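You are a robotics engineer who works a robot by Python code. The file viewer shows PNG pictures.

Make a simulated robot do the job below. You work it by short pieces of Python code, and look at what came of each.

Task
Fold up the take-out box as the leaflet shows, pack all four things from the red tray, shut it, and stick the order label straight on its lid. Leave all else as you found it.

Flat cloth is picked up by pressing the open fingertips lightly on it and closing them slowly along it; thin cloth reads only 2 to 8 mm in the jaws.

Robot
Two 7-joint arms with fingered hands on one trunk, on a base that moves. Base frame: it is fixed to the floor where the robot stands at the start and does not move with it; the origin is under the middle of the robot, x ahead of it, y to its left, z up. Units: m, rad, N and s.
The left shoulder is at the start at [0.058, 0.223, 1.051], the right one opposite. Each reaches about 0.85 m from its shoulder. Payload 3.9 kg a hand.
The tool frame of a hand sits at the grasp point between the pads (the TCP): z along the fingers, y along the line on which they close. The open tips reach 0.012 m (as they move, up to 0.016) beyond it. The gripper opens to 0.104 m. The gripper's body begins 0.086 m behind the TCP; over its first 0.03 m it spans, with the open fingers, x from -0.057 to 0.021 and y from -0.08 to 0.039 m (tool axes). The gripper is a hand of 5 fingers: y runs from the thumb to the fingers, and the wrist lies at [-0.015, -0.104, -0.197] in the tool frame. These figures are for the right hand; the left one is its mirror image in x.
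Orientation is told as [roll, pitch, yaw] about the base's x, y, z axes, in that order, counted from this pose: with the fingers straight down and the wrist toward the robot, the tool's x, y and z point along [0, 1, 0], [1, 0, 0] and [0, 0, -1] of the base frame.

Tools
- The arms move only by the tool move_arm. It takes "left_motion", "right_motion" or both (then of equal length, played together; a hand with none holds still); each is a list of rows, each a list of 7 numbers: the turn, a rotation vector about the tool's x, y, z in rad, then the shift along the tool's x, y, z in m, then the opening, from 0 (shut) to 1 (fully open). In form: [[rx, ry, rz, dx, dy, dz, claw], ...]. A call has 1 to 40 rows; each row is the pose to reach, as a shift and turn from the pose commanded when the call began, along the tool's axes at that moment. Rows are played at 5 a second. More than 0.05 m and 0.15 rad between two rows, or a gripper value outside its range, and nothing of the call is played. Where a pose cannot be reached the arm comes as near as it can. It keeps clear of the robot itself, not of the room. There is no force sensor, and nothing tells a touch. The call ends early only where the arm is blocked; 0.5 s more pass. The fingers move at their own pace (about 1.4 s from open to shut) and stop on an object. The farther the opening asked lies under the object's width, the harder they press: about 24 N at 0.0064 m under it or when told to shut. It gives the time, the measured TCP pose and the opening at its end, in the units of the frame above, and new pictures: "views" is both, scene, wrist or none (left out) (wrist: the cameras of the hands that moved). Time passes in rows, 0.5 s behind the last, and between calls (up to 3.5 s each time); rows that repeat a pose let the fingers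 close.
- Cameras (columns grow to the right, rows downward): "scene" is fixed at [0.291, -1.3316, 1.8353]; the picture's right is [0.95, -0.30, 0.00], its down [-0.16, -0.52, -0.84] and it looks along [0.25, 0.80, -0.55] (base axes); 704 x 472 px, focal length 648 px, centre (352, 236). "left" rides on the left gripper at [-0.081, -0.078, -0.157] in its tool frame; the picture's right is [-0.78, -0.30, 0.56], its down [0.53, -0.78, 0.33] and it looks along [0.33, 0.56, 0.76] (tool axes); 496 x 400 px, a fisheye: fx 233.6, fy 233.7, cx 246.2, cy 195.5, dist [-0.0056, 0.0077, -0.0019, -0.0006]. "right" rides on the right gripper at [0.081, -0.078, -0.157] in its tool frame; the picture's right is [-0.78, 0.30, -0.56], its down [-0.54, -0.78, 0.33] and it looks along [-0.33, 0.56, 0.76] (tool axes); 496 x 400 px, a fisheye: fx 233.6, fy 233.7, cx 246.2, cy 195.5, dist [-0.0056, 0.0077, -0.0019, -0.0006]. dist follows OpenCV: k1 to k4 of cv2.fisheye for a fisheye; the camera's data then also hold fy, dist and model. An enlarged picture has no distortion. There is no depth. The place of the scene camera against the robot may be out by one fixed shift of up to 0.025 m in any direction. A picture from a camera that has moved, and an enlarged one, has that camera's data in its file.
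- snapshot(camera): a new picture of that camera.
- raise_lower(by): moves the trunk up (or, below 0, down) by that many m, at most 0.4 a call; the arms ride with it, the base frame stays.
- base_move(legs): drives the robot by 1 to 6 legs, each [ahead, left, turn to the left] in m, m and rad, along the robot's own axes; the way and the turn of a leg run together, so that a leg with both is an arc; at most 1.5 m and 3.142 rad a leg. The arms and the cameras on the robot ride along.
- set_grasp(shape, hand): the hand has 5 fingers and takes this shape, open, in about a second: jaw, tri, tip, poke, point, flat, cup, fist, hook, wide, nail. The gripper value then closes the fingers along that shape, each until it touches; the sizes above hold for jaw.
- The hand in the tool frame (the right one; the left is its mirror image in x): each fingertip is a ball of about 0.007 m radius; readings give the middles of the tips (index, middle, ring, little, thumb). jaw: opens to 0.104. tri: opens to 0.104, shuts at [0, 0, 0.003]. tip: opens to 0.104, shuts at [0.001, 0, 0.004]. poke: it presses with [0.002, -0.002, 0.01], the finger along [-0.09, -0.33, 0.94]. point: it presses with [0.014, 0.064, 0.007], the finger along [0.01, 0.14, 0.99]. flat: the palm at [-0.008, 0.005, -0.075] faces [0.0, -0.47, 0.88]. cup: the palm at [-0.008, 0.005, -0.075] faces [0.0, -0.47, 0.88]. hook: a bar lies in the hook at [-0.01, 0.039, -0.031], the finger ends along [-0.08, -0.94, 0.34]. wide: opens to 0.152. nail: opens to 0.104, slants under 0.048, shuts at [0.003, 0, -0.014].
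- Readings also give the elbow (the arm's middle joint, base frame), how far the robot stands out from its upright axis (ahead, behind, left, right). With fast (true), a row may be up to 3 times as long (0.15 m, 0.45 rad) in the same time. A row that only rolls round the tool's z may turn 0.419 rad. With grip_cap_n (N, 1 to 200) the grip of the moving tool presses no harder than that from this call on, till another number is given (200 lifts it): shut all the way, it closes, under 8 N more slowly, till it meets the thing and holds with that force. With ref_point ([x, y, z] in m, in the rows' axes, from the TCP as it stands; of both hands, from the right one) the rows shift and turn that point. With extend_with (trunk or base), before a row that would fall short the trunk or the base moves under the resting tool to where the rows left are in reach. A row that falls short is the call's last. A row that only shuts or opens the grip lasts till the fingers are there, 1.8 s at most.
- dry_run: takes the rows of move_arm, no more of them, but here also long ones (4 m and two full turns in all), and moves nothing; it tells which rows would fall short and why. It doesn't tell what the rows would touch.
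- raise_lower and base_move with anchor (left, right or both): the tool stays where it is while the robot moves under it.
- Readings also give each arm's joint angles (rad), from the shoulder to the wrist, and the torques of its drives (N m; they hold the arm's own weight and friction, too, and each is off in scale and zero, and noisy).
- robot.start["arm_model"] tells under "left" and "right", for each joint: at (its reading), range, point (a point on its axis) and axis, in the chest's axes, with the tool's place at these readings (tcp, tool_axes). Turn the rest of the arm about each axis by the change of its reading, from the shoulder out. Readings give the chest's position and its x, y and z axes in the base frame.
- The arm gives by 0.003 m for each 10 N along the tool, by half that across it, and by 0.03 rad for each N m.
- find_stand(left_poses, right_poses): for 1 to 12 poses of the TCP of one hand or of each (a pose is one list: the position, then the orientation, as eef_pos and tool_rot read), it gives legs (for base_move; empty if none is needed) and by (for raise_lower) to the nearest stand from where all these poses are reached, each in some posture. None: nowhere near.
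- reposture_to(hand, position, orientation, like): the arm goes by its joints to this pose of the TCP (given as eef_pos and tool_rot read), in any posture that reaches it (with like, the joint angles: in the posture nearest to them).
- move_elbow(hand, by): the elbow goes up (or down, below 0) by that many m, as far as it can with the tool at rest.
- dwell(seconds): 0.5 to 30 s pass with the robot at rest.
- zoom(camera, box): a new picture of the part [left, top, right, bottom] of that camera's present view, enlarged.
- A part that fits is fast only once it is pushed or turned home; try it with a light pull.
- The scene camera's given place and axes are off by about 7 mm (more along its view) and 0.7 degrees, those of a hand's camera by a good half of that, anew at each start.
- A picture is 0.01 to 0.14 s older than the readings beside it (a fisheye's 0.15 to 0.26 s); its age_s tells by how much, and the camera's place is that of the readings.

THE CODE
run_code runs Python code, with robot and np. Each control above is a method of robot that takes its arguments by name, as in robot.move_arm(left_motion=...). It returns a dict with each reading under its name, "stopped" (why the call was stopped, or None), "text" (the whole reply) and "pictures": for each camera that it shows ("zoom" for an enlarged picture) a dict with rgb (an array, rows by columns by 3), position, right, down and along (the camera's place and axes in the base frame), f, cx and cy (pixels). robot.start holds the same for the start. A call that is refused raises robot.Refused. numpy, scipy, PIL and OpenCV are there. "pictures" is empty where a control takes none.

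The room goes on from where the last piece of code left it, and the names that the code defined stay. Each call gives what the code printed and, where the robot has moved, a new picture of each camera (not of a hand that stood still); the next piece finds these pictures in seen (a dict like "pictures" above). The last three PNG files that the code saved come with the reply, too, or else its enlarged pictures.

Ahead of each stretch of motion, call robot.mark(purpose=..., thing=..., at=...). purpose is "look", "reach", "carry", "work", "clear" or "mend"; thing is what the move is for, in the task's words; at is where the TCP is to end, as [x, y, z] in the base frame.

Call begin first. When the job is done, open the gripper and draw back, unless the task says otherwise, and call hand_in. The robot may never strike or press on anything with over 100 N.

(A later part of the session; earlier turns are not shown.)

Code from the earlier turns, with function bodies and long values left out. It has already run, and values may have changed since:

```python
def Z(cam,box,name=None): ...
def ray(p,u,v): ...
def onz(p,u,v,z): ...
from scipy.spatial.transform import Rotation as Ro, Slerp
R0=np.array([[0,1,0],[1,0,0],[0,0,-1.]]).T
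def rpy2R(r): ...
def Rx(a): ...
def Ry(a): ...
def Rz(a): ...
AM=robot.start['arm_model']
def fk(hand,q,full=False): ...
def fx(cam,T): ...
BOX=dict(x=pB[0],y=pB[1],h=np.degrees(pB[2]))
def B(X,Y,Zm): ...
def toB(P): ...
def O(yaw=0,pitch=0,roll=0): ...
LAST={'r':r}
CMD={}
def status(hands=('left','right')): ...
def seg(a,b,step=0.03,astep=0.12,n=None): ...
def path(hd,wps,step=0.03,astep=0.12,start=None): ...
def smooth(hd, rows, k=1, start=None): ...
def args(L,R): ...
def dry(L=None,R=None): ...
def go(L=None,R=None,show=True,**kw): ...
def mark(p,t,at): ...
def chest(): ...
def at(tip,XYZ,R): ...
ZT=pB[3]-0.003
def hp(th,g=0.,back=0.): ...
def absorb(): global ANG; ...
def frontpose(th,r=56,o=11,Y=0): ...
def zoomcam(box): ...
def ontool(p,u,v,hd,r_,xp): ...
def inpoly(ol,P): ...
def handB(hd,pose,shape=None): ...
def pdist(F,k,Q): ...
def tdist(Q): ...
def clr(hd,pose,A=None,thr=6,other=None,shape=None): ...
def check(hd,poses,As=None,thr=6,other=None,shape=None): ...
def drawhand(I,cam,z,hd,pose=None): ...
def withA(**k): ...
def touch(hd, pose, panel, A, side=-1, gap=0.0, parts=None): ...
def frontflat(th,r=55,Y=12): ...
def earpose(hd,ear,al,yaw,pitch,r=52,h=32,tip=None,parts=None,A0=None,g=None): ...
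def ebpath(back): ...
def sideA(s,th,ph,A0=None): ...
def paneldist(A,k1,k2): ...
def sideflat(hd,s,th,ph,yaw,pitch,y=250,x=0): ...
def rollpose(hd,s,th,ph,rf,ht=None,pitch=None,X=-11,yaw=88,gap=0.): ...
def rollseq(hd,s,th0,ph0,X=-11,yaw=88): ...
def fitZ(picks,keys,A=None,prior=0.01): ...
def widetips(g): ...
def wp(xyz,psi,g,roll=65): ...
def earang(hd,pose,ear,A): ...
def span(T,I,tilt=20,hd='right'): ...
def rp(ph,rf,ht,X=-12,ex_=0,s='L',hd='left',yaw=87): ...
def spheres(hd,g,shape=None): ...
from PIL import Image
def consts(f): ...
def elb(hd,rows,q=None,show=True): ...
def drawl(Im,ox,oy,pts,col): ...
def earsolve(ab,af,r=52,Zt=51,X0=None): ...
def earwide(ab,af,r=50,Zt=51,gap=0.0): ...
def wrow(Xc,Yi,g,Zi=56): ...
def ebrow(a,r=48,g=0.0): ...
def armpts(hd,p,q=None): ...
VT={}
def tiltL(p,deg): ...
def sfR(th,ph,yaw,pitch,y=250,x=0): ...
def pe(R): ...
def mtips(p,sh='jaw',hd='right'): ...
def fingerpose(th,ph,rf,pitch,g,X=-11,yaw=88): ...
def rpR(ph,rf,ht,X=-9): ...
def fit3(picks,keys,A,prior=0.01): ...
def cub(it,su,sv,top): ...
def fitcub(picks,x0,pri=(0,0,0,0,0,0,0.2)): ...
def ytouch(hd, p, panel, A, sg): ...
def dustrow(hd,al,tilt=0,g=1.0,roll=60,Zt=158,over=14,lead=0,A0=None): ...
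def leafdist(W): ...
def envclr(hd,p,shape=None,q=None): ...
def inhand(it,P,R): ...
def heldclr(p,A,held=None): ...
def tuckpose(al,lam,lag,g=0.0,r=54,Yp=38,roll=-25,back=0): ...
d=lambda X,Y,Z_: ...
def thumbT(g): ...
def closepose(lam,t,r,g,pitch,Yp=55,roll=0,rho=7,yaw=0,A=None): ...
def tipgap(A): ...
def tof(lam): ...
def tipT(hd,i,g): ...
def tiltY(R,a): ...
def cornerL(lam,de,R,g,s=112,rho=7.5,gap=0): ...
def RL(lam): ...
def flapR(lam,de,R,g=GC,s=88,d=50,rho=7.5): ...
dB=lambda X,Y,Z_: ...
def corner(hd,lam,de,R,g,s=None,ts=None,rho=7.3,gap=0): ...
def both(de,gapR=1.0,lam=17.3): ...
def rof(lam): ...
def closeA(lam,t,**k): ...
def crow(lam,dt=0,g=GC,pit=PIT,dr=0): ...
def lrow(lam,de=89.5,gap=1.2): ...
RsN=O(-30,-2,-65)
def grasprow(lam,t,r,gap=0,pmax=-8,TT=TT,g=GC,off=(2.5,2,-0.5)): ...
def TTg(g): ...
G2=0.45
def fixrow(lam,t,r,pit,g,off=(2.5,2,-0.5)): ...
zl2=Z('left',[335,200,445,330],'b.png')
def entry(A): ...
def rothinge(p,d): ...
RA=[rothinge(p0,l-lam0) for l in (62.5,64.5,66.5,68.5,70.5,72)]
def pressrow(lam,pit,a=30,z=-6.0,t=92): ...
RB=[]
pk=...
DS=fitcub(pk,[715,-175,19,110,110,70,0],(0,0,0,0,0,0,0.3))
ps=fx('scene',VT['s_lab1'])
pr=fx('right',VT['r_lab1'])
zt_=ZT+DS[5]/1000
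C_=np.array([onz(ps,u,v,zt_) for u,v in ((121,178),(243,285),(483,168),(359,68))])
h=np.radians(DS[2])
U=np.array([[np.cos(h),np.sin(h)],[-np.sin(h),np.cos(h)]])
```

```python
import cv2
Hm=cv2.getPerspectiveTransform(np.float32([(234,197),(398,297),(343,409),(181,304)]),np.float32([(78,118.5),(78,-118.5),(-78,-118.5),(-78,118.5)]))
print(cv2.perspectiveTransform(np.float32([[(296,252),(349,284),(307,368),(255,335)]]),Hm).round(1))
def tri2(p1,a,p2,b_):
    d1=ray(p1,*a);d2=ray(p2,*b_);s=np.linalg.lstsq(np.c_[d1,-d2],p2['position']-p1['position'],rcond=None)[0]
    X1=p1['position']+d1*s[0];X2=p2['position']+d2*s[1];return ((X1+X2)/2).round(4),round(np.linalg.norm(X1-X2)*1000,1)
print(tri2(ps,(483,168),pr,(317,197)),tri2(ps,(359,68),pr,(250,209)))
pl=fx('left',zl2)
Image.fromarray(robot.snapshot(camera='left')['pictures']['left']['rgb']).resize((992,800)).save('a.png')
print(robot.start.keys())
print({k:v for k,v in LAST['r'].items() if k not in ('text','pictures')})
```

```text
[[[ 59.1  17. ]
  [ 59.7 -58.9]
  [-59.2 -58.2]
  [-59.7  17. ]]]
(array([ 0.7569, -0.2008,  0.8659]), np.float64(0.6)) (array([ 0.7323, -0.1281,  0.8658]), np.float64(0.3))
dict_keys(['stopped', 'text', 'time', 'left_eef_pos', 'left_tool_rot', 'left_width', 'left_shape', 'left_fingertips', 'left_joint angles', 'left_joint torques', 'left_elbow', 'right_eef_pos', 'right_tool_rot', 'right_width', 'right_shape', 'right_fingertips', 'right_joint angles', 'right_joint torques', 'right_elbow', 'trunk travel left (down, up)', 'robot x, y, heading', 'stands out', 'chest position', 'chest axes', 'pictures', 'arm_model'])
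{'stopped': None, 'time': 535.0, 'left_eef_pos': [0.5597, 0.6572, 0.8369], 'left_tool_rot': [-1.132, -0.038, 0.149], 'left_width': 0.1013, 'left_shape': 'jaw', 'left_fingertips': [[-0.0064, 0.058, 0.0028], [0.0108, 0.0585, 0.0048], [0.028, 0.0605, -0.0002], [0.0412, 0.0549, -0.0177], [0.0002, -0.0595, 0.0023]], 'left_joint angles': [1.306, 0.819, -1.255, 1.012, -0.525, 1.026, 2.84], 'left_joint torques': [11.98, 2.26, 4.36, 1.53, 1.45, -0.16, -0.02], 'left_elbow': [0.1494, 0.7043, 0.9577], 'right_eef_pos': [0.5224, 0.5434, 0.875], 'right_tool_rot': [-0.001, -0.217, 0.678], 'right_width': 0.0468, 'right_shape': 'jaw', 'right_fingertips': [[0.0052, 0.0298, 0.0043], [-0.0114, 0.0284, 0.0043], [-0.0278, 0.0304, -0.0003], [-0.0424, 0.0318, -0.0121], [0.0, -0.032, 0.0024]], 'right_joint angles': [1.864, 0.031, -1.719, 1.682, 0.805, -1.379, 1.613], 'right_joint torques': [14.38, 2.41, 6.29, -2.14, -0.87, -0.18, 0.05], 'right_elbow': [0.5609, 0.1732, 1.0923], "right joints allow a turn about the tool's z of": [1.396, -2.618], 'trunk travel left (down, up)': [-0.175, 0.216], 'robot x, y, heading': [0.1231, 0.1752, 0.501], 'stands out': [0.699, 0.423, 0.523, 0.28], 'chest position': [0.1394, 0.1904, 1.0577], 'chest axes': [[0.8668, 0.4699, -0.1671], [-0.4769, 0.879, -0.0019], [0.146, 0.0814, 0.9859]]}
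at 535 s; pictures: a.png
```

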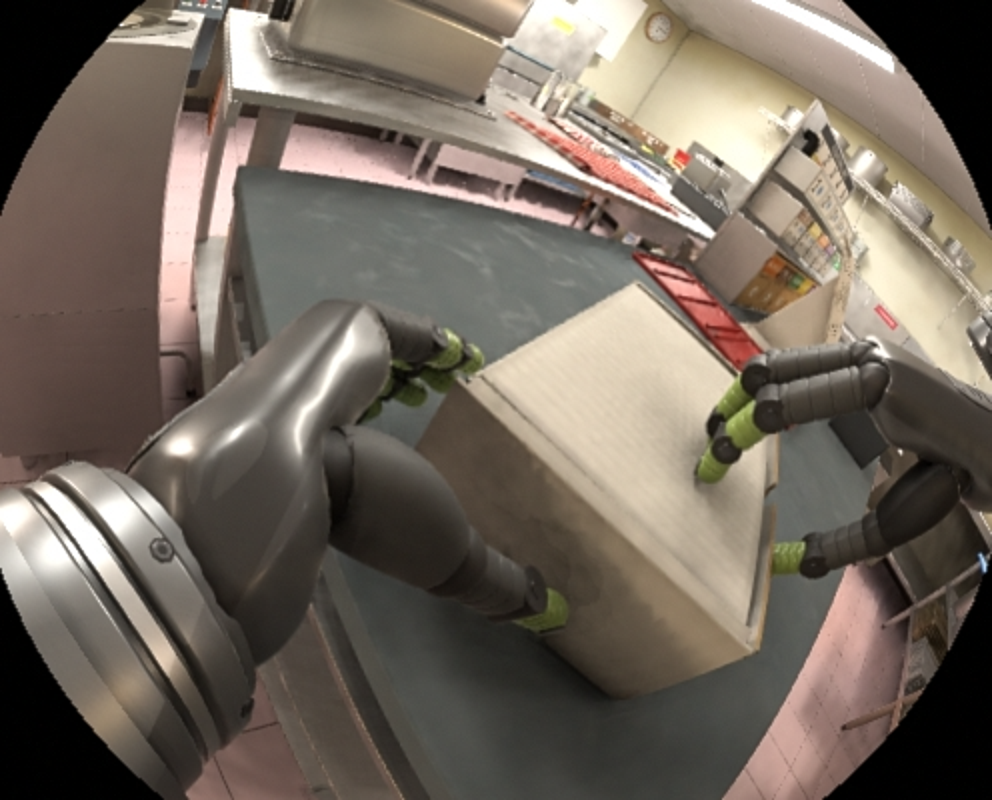

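```python
zL=0.8658
C_=np.array([onz(ps,u,v,zL) for u,v in ((121,178),(243,285),(483,168),(359,68))]); LE=(C_[0]+C_[1])/2; lu=(C_[2]+C_[3])/2-LE; LH=np.degrees(np.arctan2(lu[1],lu[0])); print(LE,LH,np.linalg.norm(lu)); lu/=np.linalg.norm(lu)
def Ow(yaw=0,pitch=0,roll=0): return Rz(yaw)@Ry(pitch)@Rx(roll)@R0
Rg=Ow(LH,-90,0); print(Rg.round(2))
Pg=LE+lu*0.0075; Ppre=LE-lu*0.045
b0=toB(CMD['right'][0])
tn=np.array([np.cos(np.radians(19.4)),np.sin(np.radians(19.4)),0]); tl=np.array([-tn[1],tn[0],0])
TE=np.array([0.443,0.353,ZT])
def TB(a,l,z): return TE+(tn*a+tl*l+[0,0,z])/1000
def toT(P): d=(np.asarray(P)-TE)*1000; return np.array([d@tn,d@tl,d[2]]).round(0)
print(toT(CMD['right'][0]),toT(Pg),toT(B(-571,-260,262)))
R1=path('right',[(B(b0[0]-2,b0[1],b0[2]+22),None,G2,0.007)])
R2=path('right',[(TB(125,60,150),Ow(34,-22,0),0.42),(TB(95,-150,160),Ow(27,-48,0),0.4),(TB(20,-400,130),Ow(21,-76,0),0.35),(Ppre+tl*0.03+[0,0,0.008],Ow(LH,-88,0),0.35),(Ppre,Rg,0.35,0.015)],step=0.04,start=R1[-1])
R2=smooth('right',R2,2,start=R1[-1])
Ash=withA(lid=94,tuck=88)
q=None
for p in (R1+R2)[::2]+R2[-1:]+[(Pg,Rg,0.35)]:
    q,el,wr,e,m=armpts('right',p,q); print(toT(p[0]),'el',toT(B(*el)),'wr',toT(B(*wr)),q.round(2),e,m,clr('right',p,Ash,12))
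dry(R=R1+R2)
```

```text
[ 0.63776332 -0.20155032  0.8658    ] 19.181168343686334 0.11342594760769917
[[-0.33  0.    0.94]
 [ 0.94  0.    0.33]
 [ 0.    1.   -0.  ]]
[140. 154.  84.] [   7. -588.   76.] [-240. -299.  262.]
[139. 154.  89.] el [  51. -205.  303.] wr [  9.  92. 261.] [ 1.87  0.03 -1.71  1.66  0.82 -1.37  1.59] 0.0 0.43 {'front': 'thumb_tip 7', 'lid': 'middle_tip 3, index_tip 4, ring_tip 7'}
[138. 154. 100.] el [  51. -206.  309.] wr [  8.  91. 272.] [ 1.89  0.03 -1.69  1.67  0.84 -1.38  1.58] 0.0 0.43 {'front': 'thumb_tip 11'}
[133. 122. 121.] el [  53. -233.  322.] wr [ -7.  62. 283.] [ 1.93  0.11 -1.69  1.81  0.81 -1.45  1.65] 0.0 0.51 {}
[125.  59. 145.] el [  51. -285.  336.] wr [-38.   0. 288.] [ 1.98  0.27 -1.7   2.08  0.72 -1.58  1.77] 0.0 0.43 {}
[115. -10. 153.] el [  44. -339.  336.] wr [-68. -64. 270.] [ 2.    0.43 -1.77  2.33  0.55 -1.7   1.87] 0.0 0.18 {}
[105. -80. 157.] el [  29. -385.  337.] wr [ -87. -120.  244.] [ 2.03  0.58 -1.93  2.51  0.33 -1.79  1.95] 11.3 0.0 {}
[  93. -150.  158.] el [  20. -395.  355.] wr [ -75. -155.  194.] [ 2.12  0.59 -2.29  2.51  0.05 -1.84  2.15] 59.6 0.0 {}
[  74. -221.  151.] el [ -49. -511.  269.] wr [ -96. -261.  103.] [ 1.87  1.03 -2.57  2.51 -0.83 -1.76  2.09] 76.6 0.0 {}
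[  52. -293.  143.] el [-222. -593.  246.] wr [-143. -349.   82.] [ 1.73  1.62 -2.57  2.51 -1.34 -1.39  2.18] 53.1 0.0 {}
[  31. -364.  134.] el [-334. -589.  265.] wr [-184. -396.   85.] [ 1.58  1.97 -2.45  2.51 -1.58 -1.27  2.38] 11.2 0.0 {}
[   7. -431.  120.] el [-368. -580.  280.] wr [-207. -451.   58.] [ 1.51  2.08 -2.45  2.35 -1.77 -1.38  2.64] 0.0 0.12 {}
[ -19. -495.  102.] el [-375. -578.  278.] wr [-228. -511.   22.] [ 1.53  2.1  -2.52  2.12 -1.86 -1.55  2.86] 0.0 0.05 {}
[ -41. -550.   86.] el [-324. -591.  282.] wr [-243. -564.   -9.] [ 1.4   1.93 -2.57  1.89 -1.77 -1.88  2.98] 0.1 0.0 {}
[ -45. -578.   78.] el [-298. -594.  279.] wr [-243. -582.  -18.] [ 1.32  1.85 -2.57  1.81 -1.69 -2.01  3.  ] 11.9 0.0 {}
[ -45. -588.   76.] el [-297. -594.  279.] wr [-242. -587.  -19.] [ 1.33  1.85 -2.57  1.79 -1.68 -2.01  3.  ] 19.7 0.0 {}
[   7. -588.   76.] el [-261. -596.  266.] wr [-191. -586.  -29.] [ 1.3   1.74 -2.47  1.73 -1.57 -1.98  3.  ] 16.8 0.0 {}
right hand would fall short: row 11, 12, 13, 14, 15, 16, 17, 18, 19, 20, 21, 22, 23, 24, 25, 26, 27, 28 (row 11: joint 4 at its end (1 is at the shoulder); short by 0.018 m and 0.035 rad; another posture of the arm reaches the last pose; with extend_with the robot looks for a place from which the rows are in reach)
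right fingertips at the last pose, as now bent (base frame): [[0.597, -0.212, 0.895], [0.602, -0.228, 0.894], [0.604, -0.245, 0.896], [0.598, -0.264, 0.897], [0.598, -0.218, 0.833]]
at 535 s; pictures: scene
```

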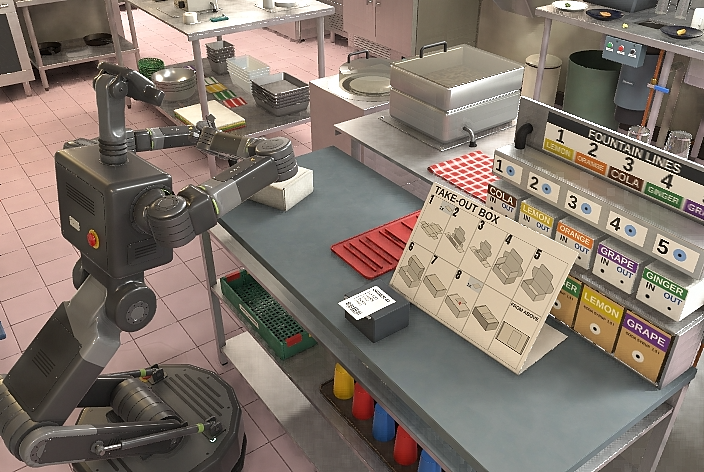

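```python
print(np.array(AM['right']['range']).round(2).tolist())
rng=np.random.default_rng(0)
def sols(hd,P,R,n=40):
    rg=np.array(AM[hd]['range']); S=[]
    for _ in range(n):
        q,el,wr,e,m=armpts(hd,(P,R,0),rng.uniform(rg[:,0],rg[:,1]))
        if e<1.5: S.append((m,q,toT(B(*el)),toT(B(*wr))))
    S.sort(key=lambda s:-s[0]); out=[]
    for s in S:
        if all(np.abs(s[1]-o[1]).max()>0.7 for o in out): out.append(s)
    return out
Rflip=Ro.from_rotvec([0,0,np.pi]).as_matrix()
def placeR(th,psi,flip): 
    R=Rz(BOX['h']+1.5)@Ry(th)@Rz(psi)@Ry(-90)@R0; return R@Rflip if flip else R
for flip in (0,1):
  for psi in (0,-25):
    R=Ow(LH+psi,-90,0); R=R@Rflip if flip else R
    print('flip',flip,'psi',psi,'GRASP')
    for s in sols('right',Pg,R)[:4]: print('    ',s[0],s[1].round(2),s[2],s[3])
    th=27 if flip else 14
    print('   PLACE')
    for s in sols('right',B(57-107*np.cos(np.radians(th)),-21,81.4+107*np.sin(np.radians(th))),placeR(th,psi,flip))[:4]: print('    ',s[0],s[1].round(2),s[2],s[3])
```

```text
[[-1.15, 2.97], [-0.4, 2.57], [-2.57, 2.57], [0.03, 2.51], [-2.86, 2.86], [-2.01, 2.01], [-3.0, 3.0]]
flip 0 psi 0 GRASP
     0.61 [-0.54  0.36  0.87  1.68  0.17  0.95  0.74] [-431. -426.   25.] [-191. -602.  -29.]
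     0.48 [ 0.07  0.08  1.41  1.68 -0.83  1.19  1.5 ] [-289. -318.  -62.] [-191. -602.  -29.]
     0.48 [ 0.01  0.09  1.35  1.68  2.38 -1.14 -1.69] [-306. -323.  -59.] [-191. -602.  -29.]
     0.21 [-0.7   0.5   0.74  1.68 -2.66 -1.02 -2.65] [-444. -467.   69.] [-191. -602.  -29.]
   PLACE
     0.62 [ 0.8   0.22 -1.22  1.79  1.91  1.06 -1.59] [ -65. -288.    6.] [-20.   8.  54.]
     0.61 [ 0.77  0.21 -1.19  1.79 -1.25 -1.03  1.53] [ -72. -286.    0.] [-20.   8.  54.]
     0.36 [ 1.45  0.21 -1.95  1.79 -0.79 -1.65  1.91] [  45. -267.  163.] [-20.   8.  54.]
     0.04 [ 0.18 -0.36 -0.47  1.79  1.08  0.15 -1.48] [-266. -142.  -41.] [-20.   8.  54.]
flip 0 psi -25 GRASP
     0.59 [-0.51  0.19  0.78  1.92  0.54  0.7   0.04] [-442. -373.    4.] [-178. -517.  -29.]
     0.3 [ 0.96  0.01  2.16  1.92 -1.58  1.71  1.51] [ -41. -253.   26.] [-178. -517.  -29.]
     0.27 [-0.88  0.67  0.47  1.92  1.24  1.2  -0.44] [-441. -508.  120.] [-178. -517.  -29.]
     0.26 [ 0.03 -0.14  1.28  1.92 -0.71  0.76  1.08] [-311. -248.  -63.] [-178. -517.  -29.]
   PLACE
     0.4 [ 0.95 -0.   -1.41  1.56 -1.22 -1.58  1.33] [ -40. -211.   32.] [-39.  91.  51.]
     0.4 [ 0.94 -0.   -1.4   1.56  1.91  1.57 -1.81] [ -44. -211.   30.] [-38.  91.  51.]
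     0.0 [ 0.29 -0.4  -0.66  1.56 -2.08 -0.77  1.4 ] [-239. -122.  -31.] [-38.  91.  51.]
     0.0 [ 0.29 -0.4  -0.66  1.56  1.06  0.77 -1.74] [-238. -122.  -31.] [-38.  91.  51.]
flip 1 psi 0 GRASP
     0.32 [ 2.33  0.64  1.88  2.19 -1.17 -1.6   0.39] [ -25. -441.  398.] [-190. -572.  180.]
     0.29 [ 2.23  0.61  1.89  2.19  2.01  1.68 -2.72] [  -9. -432.  379.] [-190. -572.  180.]
     0.19 [ 1.22  2.38 -1.78  2.19  0.54  0.06 -2.15] [-423. -536.  370.] [-190. -572.  180.]
     0.18 [ 0.08  0.3   1.44  2.19 -2.1   1.83 -0.62] [-274. -386.  -44.] [-190. -572.  180.]
   PLACE
     0.51 [ 1.95  0.11 -1.66  1.57 -1.8   1.37  1.31] [  51. -233.  329.] [ 60.  70. 313.]
     0.51 [ 1.95  0.11 -1.67  1.57  1.35 -1.36 -1.83] [  51. -233.  331.] [ 60.  70. 313.]
     0.06 [ 1.34 -0.07 -0.93  1.57  0.64 -1.95 -2.21] [  27. -182.  147.] [ 60.  70. 313.]
     0.0 [ 1.26 -0.13 -0.83  1.57 -2.65  2.01  0.83] [  12. -163.  126.] [ 60.  70. 312.]
flip 1 psi -25 GRASP
     0.09 [ 0.51  2.29 -1.42  2.43 -0.44 -0.71 -0.58] [-292. -535.  452.] [-165. -490.  180.]
     0.09 [ 1.75  0.2   1.93  2.43 -0.49 -1.79  1.07] [  58. -301.  259.] [-165. -490.  180.]
     0.09 [ 2.85  0.67  2.    2.43 -0.71 -1.08  0.11] [-120. -464.  479.] [-165. -490.  180.]
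     0.09 [ 0.41  0.07  1.38  2.43  0.44 -1.84  2.57] [-181. -297.  -53.] [-165. -490.  180.]
   PLACE
     0.22 [ 2.05 -0.18 -1.84  1.27 -1.66  1.55  1.57] [  20. -142.  356.] [ 52. 154. 301.]
     0.21 [ 1.82 -0.15 -1.54  1.27  1.15 -1.8  -1.64] [  36. -149.  288.] [ 52. 154. 301.]
     0.03 [ 2.4  -0.37 -2.31  1.27  2.04 -1.14 -1.65] [-48. -97. 436.] [ 52. 154. 301.]
     0.0 [ 1.58 -0.2  -1.24  1.27 -2.38  2.01  1.35] [  29. -136.  219.] [ 52. 154. 301.]
at 535 s; pictures: none, as the robot has not moved
```

```python
def R2rpy(R): return Ro.from_matrix(R@R0.T).as_euler('xyz').tolist()
print(np.abs(rpy2R(R2rpy(Rg))-Rg).max(),R2rpy(Rg))
th=14; Pp=B(57-107*np.cos(np.radians(th)),-21,81.4+107*np.sin(np.radians(th)))
for psi in (0,-15):
    Rgp=Ow(LH+psi,-89,0)
    r=robot.find_stand(right_poses=[list(Pg)+R2rpy(Rgp),list(Pg-lu*0.05)+R2rpy(Rgp),list(Pp)+R2rpy(placeR(th,psi,0))]); print(r['text'])
cp,cR=chest()
def fkT(q):
    f=fk('right',q,True); P=cp+cR@f[0]; return P,cR@f[1],toT(cp+cR@f[2][3]),toT(cp+cR@f[2][5])
qa=np.array(LAST['r']['right_joint angles']); 
for qb in ([-0.54,0.36,0.87,1.68,0.17,0.95,0.74],[-0.2,0.2,1.1,1.68,-0.35,1.0,1.1]):
    for s in np.linspace(0,1,9):
        P,R,el,wr=fkT(qa+(np.array(qb)-qa)*s); print(toT(P),el,wr,round(leafdist(P[None])[0]))
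    print()
```

```text
solution.py:74: UserWarning: Gimbal lock detected. Setting third angle to zero since it is not possible to uniquely determine all angles.
1.1102230246251565e-16 [0.33477454197663387, -1.5707963267948963, 0.0]
legs: []
by: 0.0
legs: []
by: 0.0
[137. 152.  85.] [  52. -207.  301.] [  6.  89. 255.] 649
[ 89. 232. 113.] [  52. -220.  209.] [ 22.  77. 259.] 738
[113. 242. 173.] [  27. -240.  121.] [ 65.  35. 242.] 749
[195. 171. 201.] [ -22. -266.   45.] [111. -36. 190.] 669
[276.  29. 168.] [ -92. -296.  -13.] [ 133. -133.  108.] 519
[ 298. -157.   95.] [-176. -329.  -47.] [ 110. -250.   17.] 335
[ 240. -346.   34.] [-267. -363.  -52.] [  36. -376.  -52.] 145
[ 128. -498.   25.] [-355. -396.  -28.] [ -73. -498.  -73.] 81
[   7. -588.   74.] [-431. -425.   24.] [-191. -602.  -31.] 217

[137. 152.  85.] [  52. -207.  301.] [  6.  89. 255.] 649
[ 96. 245. 154.] [  53. -214.  223.] [ 16.  81. 284.] 754
[128. 249. 257.] [  36. -226.  148.] [ 61.  39. 293.] 762
[216. 158. 319.] [   2. -244.   77.] [118. -36. 265.] 661
[301.  -5. 307.] [ -49. -265.   17.] [ 158. -137.  198.] 488
[ 324. -196.  238.] [-116. -290.  -28.] [ 154. -258.  106.] 293
[ 267. -373.  159.] [-193. -316.  -54.] [  93. -385.   19.] 118
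[ 154. -504.  107.] [-277. -342.  -58.] [ -22. -504.  -32.] 95
[  22. -582.   93.] [-359. -366.  -38.] [-168. -601.  -25.] 211
at 535 s; pictures: scene
```

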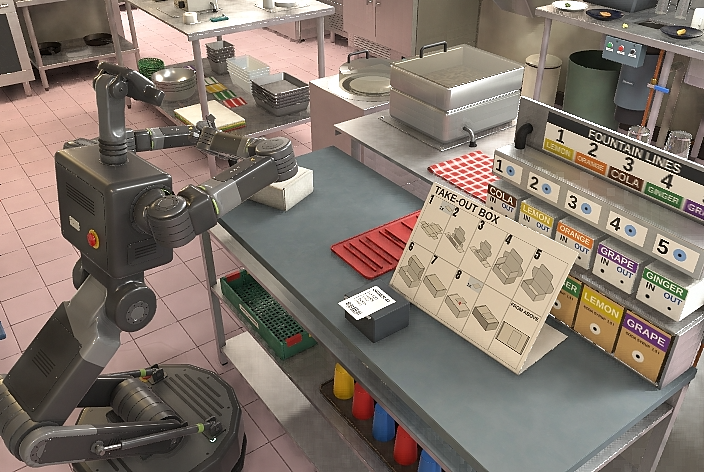

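```python
bx=LAST['r']['robot x, y, heading']; BC=np.array([bx[0],bx[1],0])
def baseT(da,dl,dth):
    c2=BC+(tn*da+tl*dl)/1000; Rr=Rz(dth)
    fwd=lambda p:(c2+Rr@(p[0]-BC),Rr@p[1],p[2]); inv=lambda p:(BC+Rr.T@(p[0]-c2),Rr.T@p[1],p[2]); return fwd,inv
def labelplan(da,dl,dth,psi,th=14):
    fwd,inv=baseT(da,dl,dth)
    p1=(B(b0[0]-4,b0[1],b0[2]+60),O(0,-25,0),G2); s=fwd(p1); s0=toT(s[0])
    Rgp=Ow(LH+psi,-90,0); zd=Rgp[:,2]; Pg_=LE+lu*0.011-zd*0.0035
    Rp=placeR(th,psi,0); Pp=B(57-102.5*np.cos(np.radians(th)),-21,81.4+102.5*np.sin(np.radians(th)))-Rp[:,2]*0.0035
    W=[(TB(20,-150,150),Ow(LH+psi*0.3+8,-62,0),0.4),(TB(-20,-400,110),Ow(LH+psi*0.8,-86,0),0.35),(Pg_-lu*0.05,Rgp,0.35),(Pg_,Rgp,0.35),(Pg_-lu*0.03+[0,0,0.06],Rgp,0),
       (TB(0,-330,170),Ow(LH+psi+6,-86,0),0),(TB(70,-50,170),Ow(LH+psi+15,-80,0),0),(Pp+[0,0,0.03],Rp,0),(Pp,Rp,0)]
    rows=[]; cur=s
    for w in W: rows+=seg(cur,w,step=0.09,astep=0.35); cur=w
    return [p1]+[inv(r_) for r_ in rows],rows
for cfg in ((-150,-90,0,0),(-180,-120,0,0),(-180,-120,-10,0),(-200,-150,-10,10),(-160,-200,0,15)):
    rows,wr_=labelplan(*cfg); print(cfg,len(rows)); t=robot.dry_run(**args(None,rows))['text']; print('   ',t.split('\n')[0][:330])
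```

```text
(-150, -90, 0, 0) 23
    every row is in reach
(-180, -120, 0, 0) 23
    every row is in reach
(-180, -120, -10, 0) 22
    right hand would fall short: row 21, 22 (row 21: joint 2 at its end (1 is at the shoulder); short by 0.031 m and 0.017 rad; the last pose is in reach with the trunk moved by -0.15 m; with extend_with the robot looks for a place from which the rows are in reach)
(-200, -150, -10, 10) 22
    right hand would fall short: row 21, 22 (row 21: joint 2 at its end (1 is at the shoulder); short by 0.054 m and 0.035 rad; the last pose is in reach with the trunk moved by -0.15 m; with extend_with the robot looks for a place from which the rows are in reach)
(-160, -200, 0, 15) 22
    right hand would fall short: row 21, 22 (row 21: joint 2 at its end (1 is at the shoulder); short by 0.011 m and 0.0 rad; the last pose is in reach with the trunk moved by -0.1 m; with extend_with the robot looks for a place from which the rows are in reach)
at 535 s; pictures: scene
```

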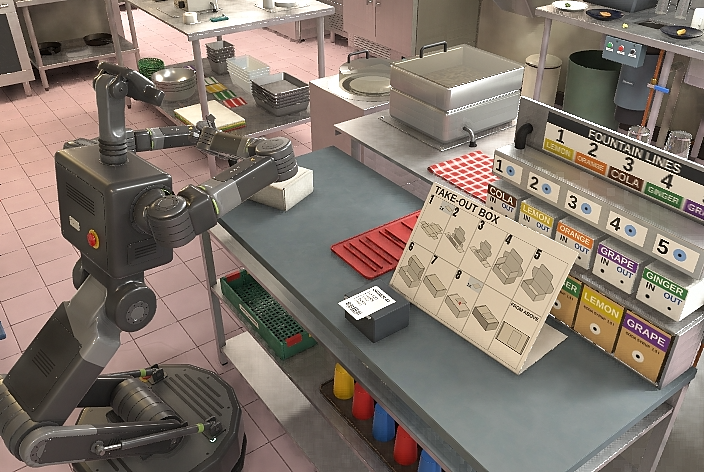

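```python
for cfg in ((-170,-80,0,0),(-195,-105,0,0),(-145,-55,0,0),(-145,-105,0,0),(-195,-55,0,0)):
    rows,wr_=labelplan(*cfg); t=robot.dry_run(**args(None,rows))['text']; print(cfg,t.split('\n')[0][:200])
fwd,inv=baseT(-170,-80,0)
rows,wr_=labelplan(-170,-80,0,0); q=None
for p,w in zip(rows[1:],wr_):
    q,el,wr,e,m=armpts('right',p,q); print(toT(w[0]),toT(fwd((B(*el),R0,0))[0]),toT(fwd((B(*wr),R0,0))[0]),q.round(2),e,m)
PRt=wr_[-1]
for o in ((-45,-20,-30),(-60,-25,-20),(-40,-30,-40),(-30,-20,-45)):
    R=O(*o); g=0.3; pin=(at(tipT('left',4,g),(46,-15,90),R),R,g)
    l0=(CMD['left'][0]+dB(12,15,90),tiltY(RsN,-15),0.8)
    rowsL=seg(CMD['left'],l0,step=0.09,astep=0.3)+[inv(x) for x in seg(fwd(l0),pin,step=0.09,astep=0.2)]
    q=None
    for p in rowsL: q,el,wr,e,m=armpts('left',p,q)
    print(o,q.round(2),e,m,clr('left',pin,Ash,25,PRt),robot.dry_run(**args(rowsL,None))['text'].split('\n')[0][:200])
```

```text
(-170, -80, 0, 0) every row is in reach
(-195, -105, 0, 0) every row is in reach
(-145, -55, 0, 0) every row is in reach
(-145, -105, 0, 0) every row is in reach
(-195, -55, 0, 0) every row is in reach
[-16.  -1. 146.] [-116. -345.  320.] [-207.  -68.  240.] [ 1.93  0.21 -1.82  2.05  0.37 -1.61  1.85] 0.0 0.39
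[  2. -76. 148.] [-118. -398.  312.] [-209. -133.  196.] [ 1.92  0.37 -1.99  2.2   0.06 -1.73  1.96] 0.0 0.27
[  20. -150.  150.] [-129. -448.  301.] [-199. -195.  150.] [ 1.91  0.52 -2.19  2.26 -0.28 -1.83  2.05] 0.0 0.18
[   7. -233.  137.] [-151. -503.  288.] [-212. -268.  106.] [ 1.89  0.69 -2.42  2.33 -0.6  -1.93  2.12] 0.0 0.08
[  -7. -317.  123.] [-193. -567.  263.] [-221. -341.   62.] [ 1.82  0.92 -2.57  2.3  -0.96 -1.95  2.17] 0.0 0.0
[ -20. -400.  110.] [-255. -619.  241.] [-224. -414.   20.] [ 1.7   1.17 -2.57  2.17 -1.24 -1.91  2.28] 0.0 0.0
[ -28. -463.   99.] [-308. -648.  241.] [-230. -477.    3.] [ 1.68  1.35 -2.57  2.07 -1.35 -1.82  2.45] 0.0 0.0
[ -35. -525.   87.] [-345. -662.  242.] [-235. -539.  -13.] [ 1.65  1.47 -2.57  1.93 -1.42 -1.78  2.65] 0.0 0.0
[ -43. -588.   76.] [-360. -666.  242.] [-240. -602.  -29.] [ 1.61  1.52 -2.56  1.75 -1.44 -1.8   2.85] 0.0 0.0
[   7. -588.   76.] [-325. -655.  238.] [-191. -602.  -29.] [ 1.61  1.4  -2.52  1.64 -1.33 -1.76  2.9 ] 0.0 0.04
[ -23. -588.  136.] [-416. -675.  251.] [-220. -602.   31.] [ 1.66  1.7  -2.33  1.87 -1.51 -1.5   2.83] 0.0 0.17
[ -15. -502.  147.] [-386. -672.  249.] [-215. -523.   47.] [ 1.67  1.61 -2.32  2.07 -1.44 -1.49  2.58] 0.0 0.24
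[  -8. -416.  159.] [-328. -656.  245.] [-208. -444.   63.] [ 1.66  1.43 -2.3   2.21 -1.33 -1.56  2.34] 0.0 0.27
[   0. -330.  170.] [-256. -619.  237.] [-202. -365.   80.] [ 1.64  1.18 -2.23  2.28 -1.18 -1.66  2.13] 0.0 0.23
[  18. -260.  170.] [-200. -570.  228.] [-185. -304.   85.] [ 1.62  0.95 -2.14  2.24 -1.05 -1.7   2.03] 0.0 0.28
[  35. -190.  170.] [-159. -516.  221.] [-167. -242.   90.] [ 1.61  0.75 -2.06  2.14 -0.93 -1.71  1.97] 0.0 0.3
[  52. -120.  170.] [-133. -459.  215.] [-150. -180.   96.] [ 1.6   0.56 -1.99  2.01 -0.83 -1.68  1.95] 0.0 0.33
[ 70. -50. 170.] [-118. -401.  211.] [-132. -119.  101.] [ 1.59  0.38 -1.93  1.84 -0.74 -1.61  1.95] 0.0 0.4
[106.  -1. 159.] [-115. -359.  205.] [-94. -76.  95.] [ 1.58  0.25 -1.9   1.6  -0.7  -1.48  2.02] 0.0 0.53
[142.  49. 148.] [-118. -310.  198.] [-57. -35.  89.] [ 1.56  0.1  -1.88  1.32 -0.68 -1.32  2.11] 0.0 0.5
[178.  98. 137.] [-133. -252.  190.] [-19.   8.  84.] [ 1.53 -0.08 -1.88  0.96 -0.69 -1.14  2.23] 0.0 0.32
[178.  98. 107.] [-141. -243.  172.] [-19.   8.  54.] [ 1.48 -0.12 -1.91  0.87 -0.73 -1.14  2.3 ] 0.0 0.29
(-45, -20, -30) [ 1.65  0.17 -1.31  0.13 -0.74  0.99  2.28] 81.5 0.09 {'back': 'middle_tip 11, ring_tip 14, index_tip 19', 'lid': 'thumb_tip 1, middle_tip 11, thumb 13'} left hand would fall short: row 4, 5 (row 4: the arm is stretched; short by 0.05 m and 0.105 rad; no clear posture reaches the last pose from here; it does with the base 0.1 m ahead and 0.0 to the lef
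(-60, -25, -20) [ 1.66  0.17 -1.28  0.13 -0.74  1.07  2.01] 89.1 0.09 {'back': 'middle_tip 15, ring_tip 17, thumb_tip 25', 'lid': 'thumb_tip 1, thumb 13, middle_tip 15'} left hand would fall short: row 4, 5, 6 (row 4: the arm is stretched; short by 0.018 m and 0.052 rad; no clear posture reaches the last pose from here; it does with the base 0.1 m ahead and 0.0 to the
(-40, -30, -40) [ 1.59  0.2  -1.16  0.13 -0.61  1.    2.16] 80.1 0.09 {'back': 'middle_tip 17, ring_tip 18, thumb_tip 25', 'lid': 'thumb_tip 1, thumb 10, middle_tip 17'} left hand would fall short: row 4, 5 (row 4: the arm is stretched; short by 0.047 m and 0.087 rad; no clear posture reaches the last pose from here; it does with the base 0.1 m ahead and 0.0 to the le
(-30, -20, -45) [ 1.6   0.19 -1.23  0.13 -0.66  0.92  2.43] 71.7 0.09 {'back': 'middle_tip 11, ring_tip 13, index_tip 19', 'lid': 'thumb_tip 1, thumb 10, middle_tip 11'} left hand would fall short: row 4, 5 (row 4: the arm is stretched; short by 0.04 m and 0.035 rad; no clear posture reaches the last pose from here; it does with the base 0.1 m ahead and 0.0 to the lef
at 535 s; pictures: scene
```

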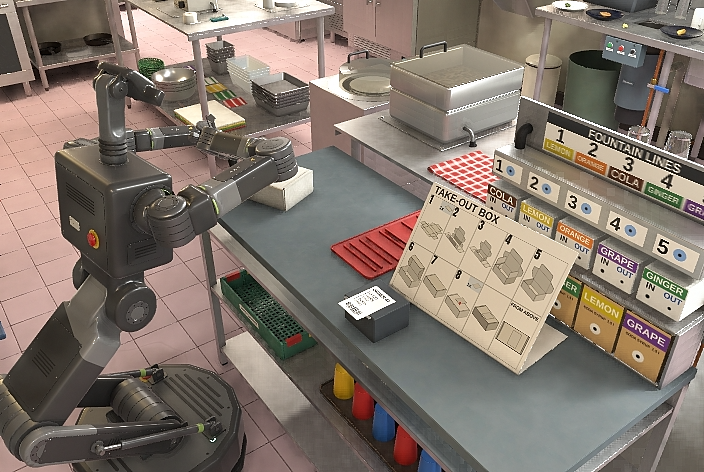

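```python
def leftplan(cfg,o,XY=(42,-5),g=0.3):
    fwd,inv=baseT(*cfg[:3]); R=O(*o); pin=(at(tipT('left',4,g),(XY[0],XY[1],91),R),R,g)
    l0=(CMD['left'][0]+dB(12,15,90),tiltY(RsN,-15),0.8)
    return seg(CMD['left'],l0,step=0.09,astep=0.3)+[inv(x) for x in seg(fwd(l0),pin,step=0.09,astep=0.2)],pin
for cfg in ((-130,-60,0,0),(-110,-60,0,0),(-110,-110,0,0),(-130,-60,-5,0),(-130,-30,-8,0),(-90,-100,0,0),(-110,-60,0,-12)):
    rows,wr_=labelplan(*cfg); t=robot.dry_run(**args(None,rows))['text']; print(cfg,t.split('\n')[0][:160])
    for o in ((-35,-35,-20),(-30,-45,-20),(-45,-40,-5)):
        rowsL,pin=leftplan(cfg,o); q=None
        for p in rowsL: q,el,wr,e,m=armpts('left',p,q)
        print('    ',o,q.round(2),e,m,clr('left',pin,Ash,40,wr_[-1]).get('hand'))
```

```text
(-130, -60, 0, 0) every row is in reach
     (-35, -35, -20) [ 1.51  0.41 -1.22  0.68 -0.87  0.55  2.34] 0.0 0.65 None
     (-30, -45, -20) [ 1.37  0.49 -1.09  0.9  -0.87  0.32  2.23] 0.0 0.77 cam 38
     (-45, -40, -5) [ 1.48  0.47 -1.21  0.85 -0.97  0.42  2.24] 0.0 0.76 cam 35
(-110, -60, 0, 0) right hand would fall short: row 5 (row 5: joint 4 at its end (1 is at the shoulder); short by 0.033 m and 0.052 rad; another posture of the arm reaches the las
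     (-35, -35, -20) [ 1.5   0.51 -1.27  0.87 -0.92  0.48  2.45] 0.0 0.55 None
     (-30, -45, -20) [ 1.36  0.57 -1.14  1.05 -0.91  0.25  2.34] 0.0 0.67 cam 38
     (-45, -40, -5) [ 1.47  0.56 -1.27  1.01 -1.02  0.36  2.35] 0.0 0.65 cam 35
(-110, -110, 0, 0) right hand would fall short: row 5, 6, 7, 8, 9, 10, 11, 12, 13, 14, 15, 16, 17, 18, 19 (row 5: joint 3, 6 at its end (1 is at the shoulder); short by 0.087 m an
     (-35, -35, -20) [ 1.49  0.52 -1.19  0.73 -0.84  0.62  2.29] 0.0 0.69 None
     (-30, -45, -20) [ 1.34  0.59 -1.03  0.94 -0.81  0.4   2.17] 0.0 0.83 cam 38
     (-45, -40, -5) [ 1.44  0.58 -1.16  0.89 -0.92  0.49  2.17] 0.0 0.83 cam 35
(-130, -60, -5, 0) every row is in reach
     (-35, -35, -20) [ 1.49  0.6  -1.25  0.87 -0.9   0.48  2.44] 0.0 0.56 None
     (-30, -45, -20) [ 1.34  0.66 -1.11  1.05 -0.89  0.26  2.32] 0.0 0.69 cam 38
     (-45, -40, -5) [ 1.46  0.65 -1.24  1.01 -1.    0.36  2.34] 0.0 0.66 cam 35
(-130, -30, -8, 0) every row is in reach
     (-35, -35, -20) [ 1.5   0.69 -1.33  1.02 -0.97  0.37  2.59] 0.0 0.41 None
     (-30, -45, -20) [ 1.37  0.74 -1.23  1.17 -0.95  0.13  2.48] 0.0 0.52 cam 38
     (-45, -40, -5) [ 1.5   0.73 -1.37  1.13 -1.09  0.24  2.53] 0.0 0.47 cam 35
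(-90, -100, 0, 0) right hand would fall short: row 6 (row 6: joint 4 at its end (1 is at the shoulder); short by 0.087 m and 0.14 rad; another posture of the arm reaches the last
     (-35, -35, -20) [ 1.47  0.61 -1.23  0.93 -0.89  0.53  2.41] 0.0 0.59 None
     (-30, -45, -20) [ 1.32  0.66 -1.09  1.1  -0.86  0.31  2.28] 0.0 0.73 cam 38
     (-45, -40, -5) [ 1.44  0.66 -1.21  1.06 -0.97  0.41  2.29] 0.0 0.71 cam 35
(-110, -60, 0, -12) every row is in reach
     (-35, -35, -20) [ 1.5   0.51 -1.27  0.87 -0.92  0.48  2.45] 0.0 0.55 None
     (-30, -45, -20) [ 1.36  0.57 -1.14  1.05 -0.91  0.25  2.34] 0.0 0.67 cam 21
     (-45, -40, -5) [ 1.47  0.56 -1.27  1.01 -1.02  0.36  2.35] 0.0 0.65 cam 19, thumb 40
at 535 s; pictures: scene
```

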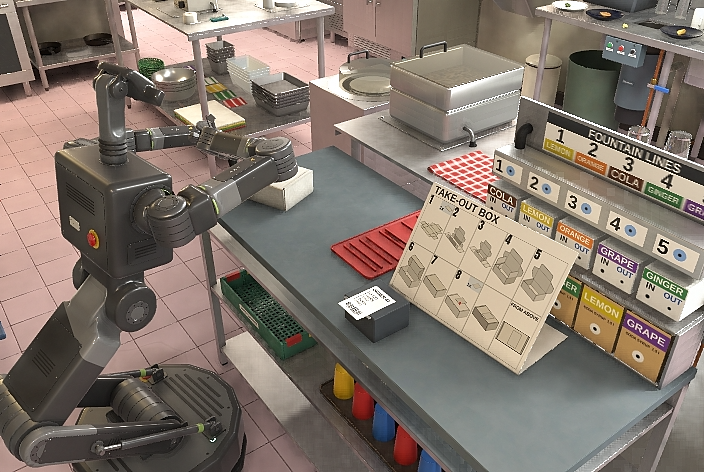

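```python
cfg=(-145,-45,-5,0)
for c in (cfg,(-125,-45,-5,0),(-165,-65,-7,0),(-145,-65,-3,0)):
    rows,wr_=labelplan(*c); print(c,robot.dry_run(**args(None,rows))['text'].split('\n')[0][:120],'|',robot.dry_run(**args(leftplan(c,(-35,-35,-22))[0],None))['text'].split('\n')[0][:120])
fwd,inv=baseT(*cfg[:3])
Rpin=O(-35,-35,-22)
Lw=inv((B(-55,165,185),Rpin,0.3)); print(toB(Lw[0]))
L1=path('left',[(CMD['left'][0]+dB(10,12,8),None,1.0,0.009),(CMD['left'][0]+dB(22,35,75),tiltY(RsN,-18),0.85,0.025),(Lw[0],Lw[1],0.3,0.025)],astep=0.12)
L1=smooth('left',L1,1)
R1=path('right',[(B(b0[0],b0[1],b0[2]+12),None,G2,0.004),(B(b0[0]-6,b0[1]-5,b0[2]+65),O(-2,-30,0),0.4,0.012)])
check('left',L1,[Ash]*len(L1),8,other=R1); check('right',R1[2:],[Ash]*len(R1),6,other=L1); print(len(L1),len(R1))
t=dry(L=L1,R=R1)
if t.startswith('every'):
    mark('clear','box lid',R1[-1][0]); go(L=L1,R=R1)
    zs=Z('scene',[220,135,330,220],'a.png'); zr=Z('right',[90,190,390,400],'b.png')
```

```text
(-145, -45, -5, 0) every row is in reach | every row is in reach
(-125, -45, -5, 0) every row is in reach | every row is in reach
(-165, -65, -7, 0) every row is in reach | every row is in reach
(-145, -65, -3, 0) every row is in reach | every row is in reach
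[ 80.49890852 220.81025409 185.        ]
0 [ 39. 116.  49.] {'back': 'index_tip -0, index 1, middle_tip 4', 'lid': 'index 7', 'ebL': 'index 3', 'dustL': 'index 6', 'sideL': 'index 6'}
1 [ 44. 122.  57.] {'back': 'index_tip 4, index 5', 'lid': 'index 6, index_tip 8', 'ebL': 'index 6', 'dustL': 'index 8'}
2 [ 48. 129.  75.] {'back': 'index_tip 5', 'lid': 'index_tip 5'}
11 8
every row is in reach
left fingertips at the last pose, as now bent (base frame): [[0.576, 0.772, 1.01], [0.579, 0.788, 1.005], [0.578, 0.806, 1.004], [0.565, 0.824, 1.01], [0.48, 0.764, 0.941]]
right fingertips at the last pose, as now bent (base frame): [[0.541, 0.556, 0.95], [0.55, 0.542, 0.95], [0.56, 0.528, 0.954], [0.565, 0.513, 0.965], [0.501, 0.519, 0.92]]
t 537.9 stopped None
left tcp [ 79.4 219.5 187.7] err [-1.1 -1.3  2.7] rot err [ 0.4 -0.3 -0.2] w 0.0314 q [ 1.48  1.19 -1.17  1.45 -0.86  0.59  2.61]
   index [ 91.5 204.  198.5] middle [103.9 214.6 195. ] thumb [ 65.3 225.8 173.3] tq [9.3, 1.87, 5.55, 1.22, 0.99, -0.86, 0.04]
right tcp [-71.7  36.1 149.4] err [-1.7 -3.3  0.5] rot err [0.1 0.4 0.1] w 0.0421 q [ 1.96  0.04 -1.74  1.86  0.58 -1.55  1.8 ]
   index [-45.8  42.4 159.7] middle [-46.1  23.9 159.7] thumb [-96.   36.3 132.4] tq [14.24, 2.52, 7.39, -2.17, -1.22, -0.15, -0.02]
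at 538 s; pictures: scene, right, left, a.png, b.png
```

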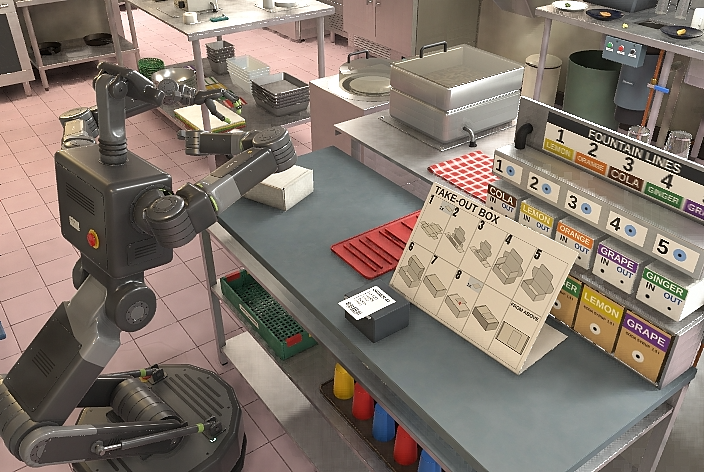

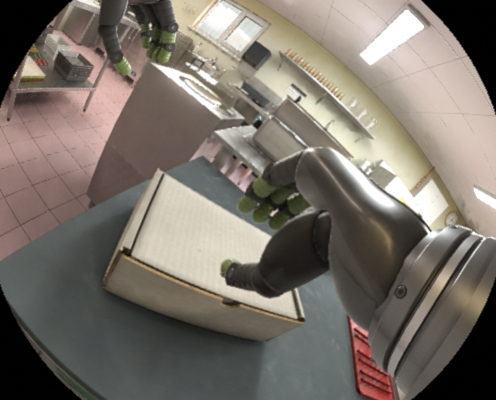

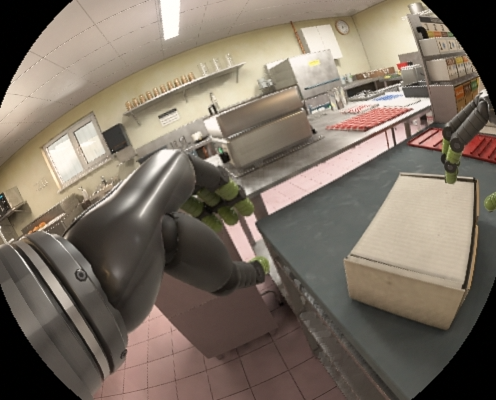

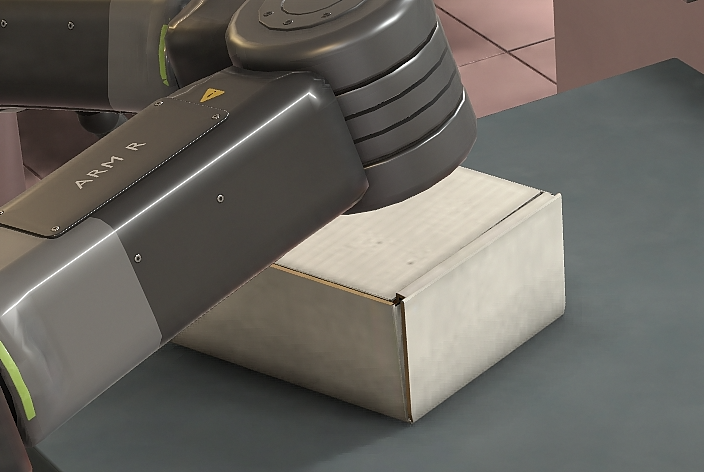

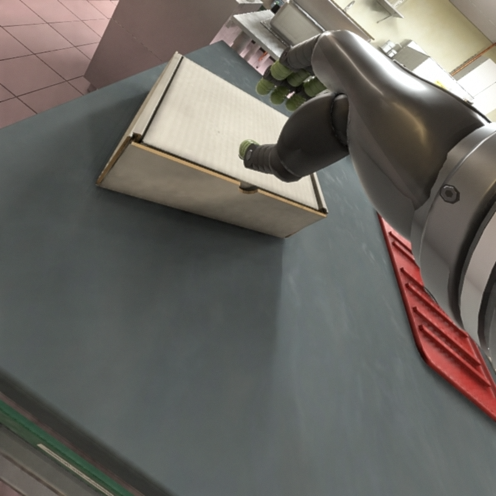

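```python
dW=(tn*cfg[0]+tl*cfg[1])/1000; hm=bx[2]+np.radians(cfg[2])/2
leg=[float(dW[0]*np.cos(hm)+dW[1]*np.sin(hm)),float(-dW[0]*np.sin(hm)+dW[1]*np.cos(hm)),float(np.radians(cfg[2]))]; print(leg)
mark('reach','order label',fwd(CMD['right'])[0])
r=robot.base_move(legs=[leg]); LAST['r']=r; print(r['stopped'],r['robot x, y, heading'],BC+dW,bx[2]+np.radians(cfg[2]))
b2=r['robot x, y, heading']; Rr=Rz(np.degrees(b2[2]-bx[2]))
for hd in ('left','right'): CMD[hd]=(np.array([b2[0],b2[1],0])+Rr@(CMD[hd][0]-BC),Rr@CMD[hd][1],CMD[hd][2])
status()
zs=Z('scene',[220,135,330,220],'a.png'); zl=Z('left',[270,120,470,300],'b.png')
```

```text
[-0.14931066686240013, -0.027501359259232402, -0.08726646259971647]
None [-0.002, 0.0877, 0.405] [0.00127997 0.08459162 0.        ] 0.4137335374002835
t 540.0 stopped None
left tcp [-57.  163.5 187.6] err [-2.7  0.2  2.6] rot err [ 0.3 -0.2 -0. ] w 0.0314 q [ 1.48  1.19 -1.17  1.44 -0.86  0.6   2.61]
   index [-44.6 146.4 200.1] middle [-33.  156.4 194.8] thumb [-71.4 171.8 171.8] tq [9.58, 2.31, 5.41, 1.43, 0.84, -0.94, 0.07]
right tcp [-224.1   -4.4  149.4] err [-2.6 -1.6  0.5] rot err [ 0.  -0.1  0.4] w 0.0421 q [ 1.97  0.03 -1.75  1.86  0.58 -1.55  1.81]
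   index [-197.7   -0.4  159.8] middle [-199.7  -18.8  159.9] thumb [-248.2   -2.1  132.2] tq [14.42, 2.26, 7.13, -1.75, -1.2, -0.25, 0.06]
at 540 s; pictures: scene, right, left, a.png, b.png
```

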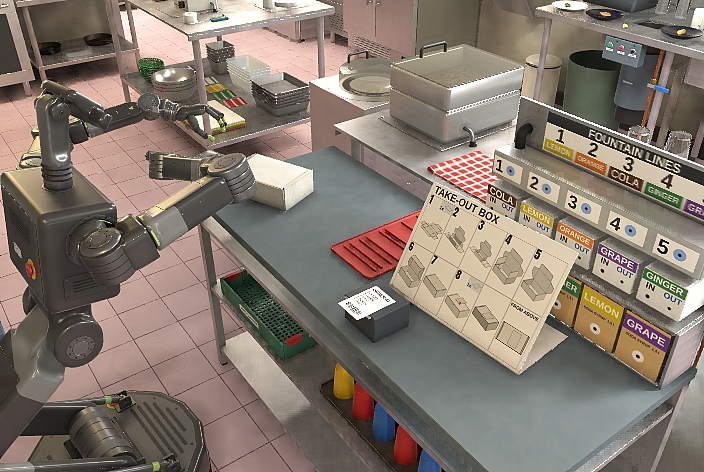

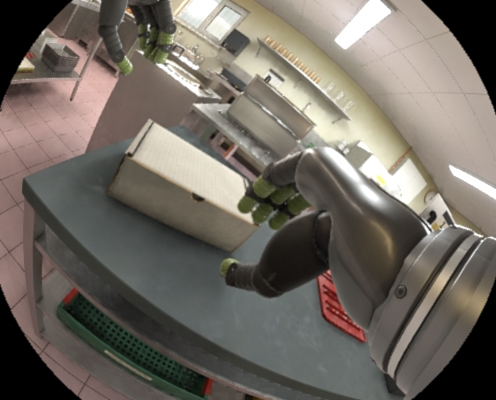

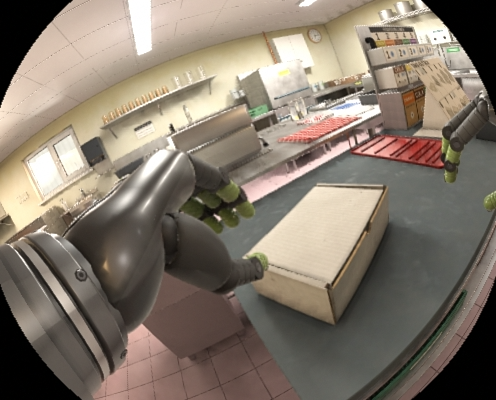

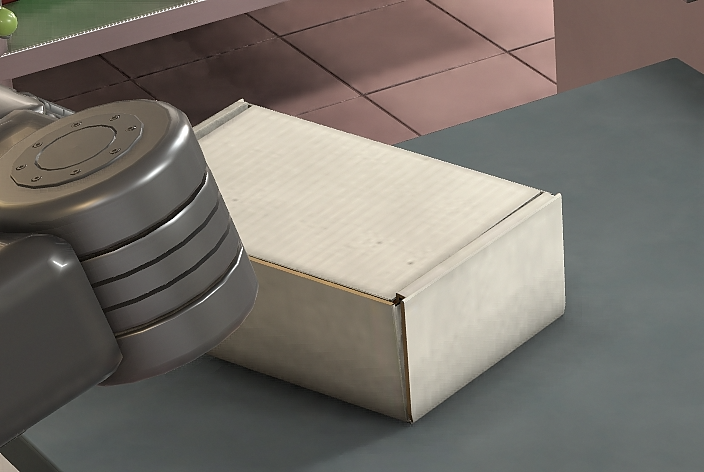

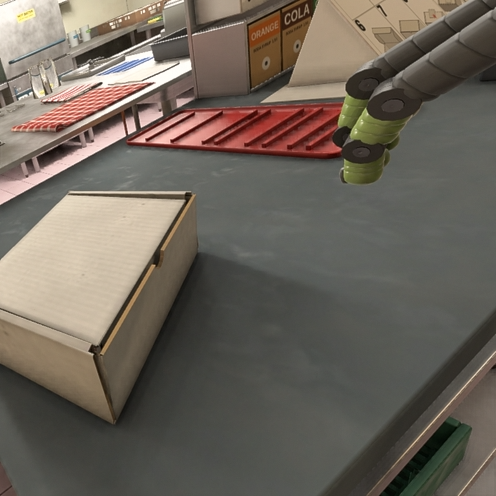

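```python
zl=Z('left',[250,170,400,330],'a.png'); zr=Z('right',[100,110,270,260],'b.png')
Image.fromarray(zs['rgb']).resize((1408,944),Image.LANCZOS).save('c.png')
```

```text
at 540 s; pictures: a.png, b.png, c.png
```

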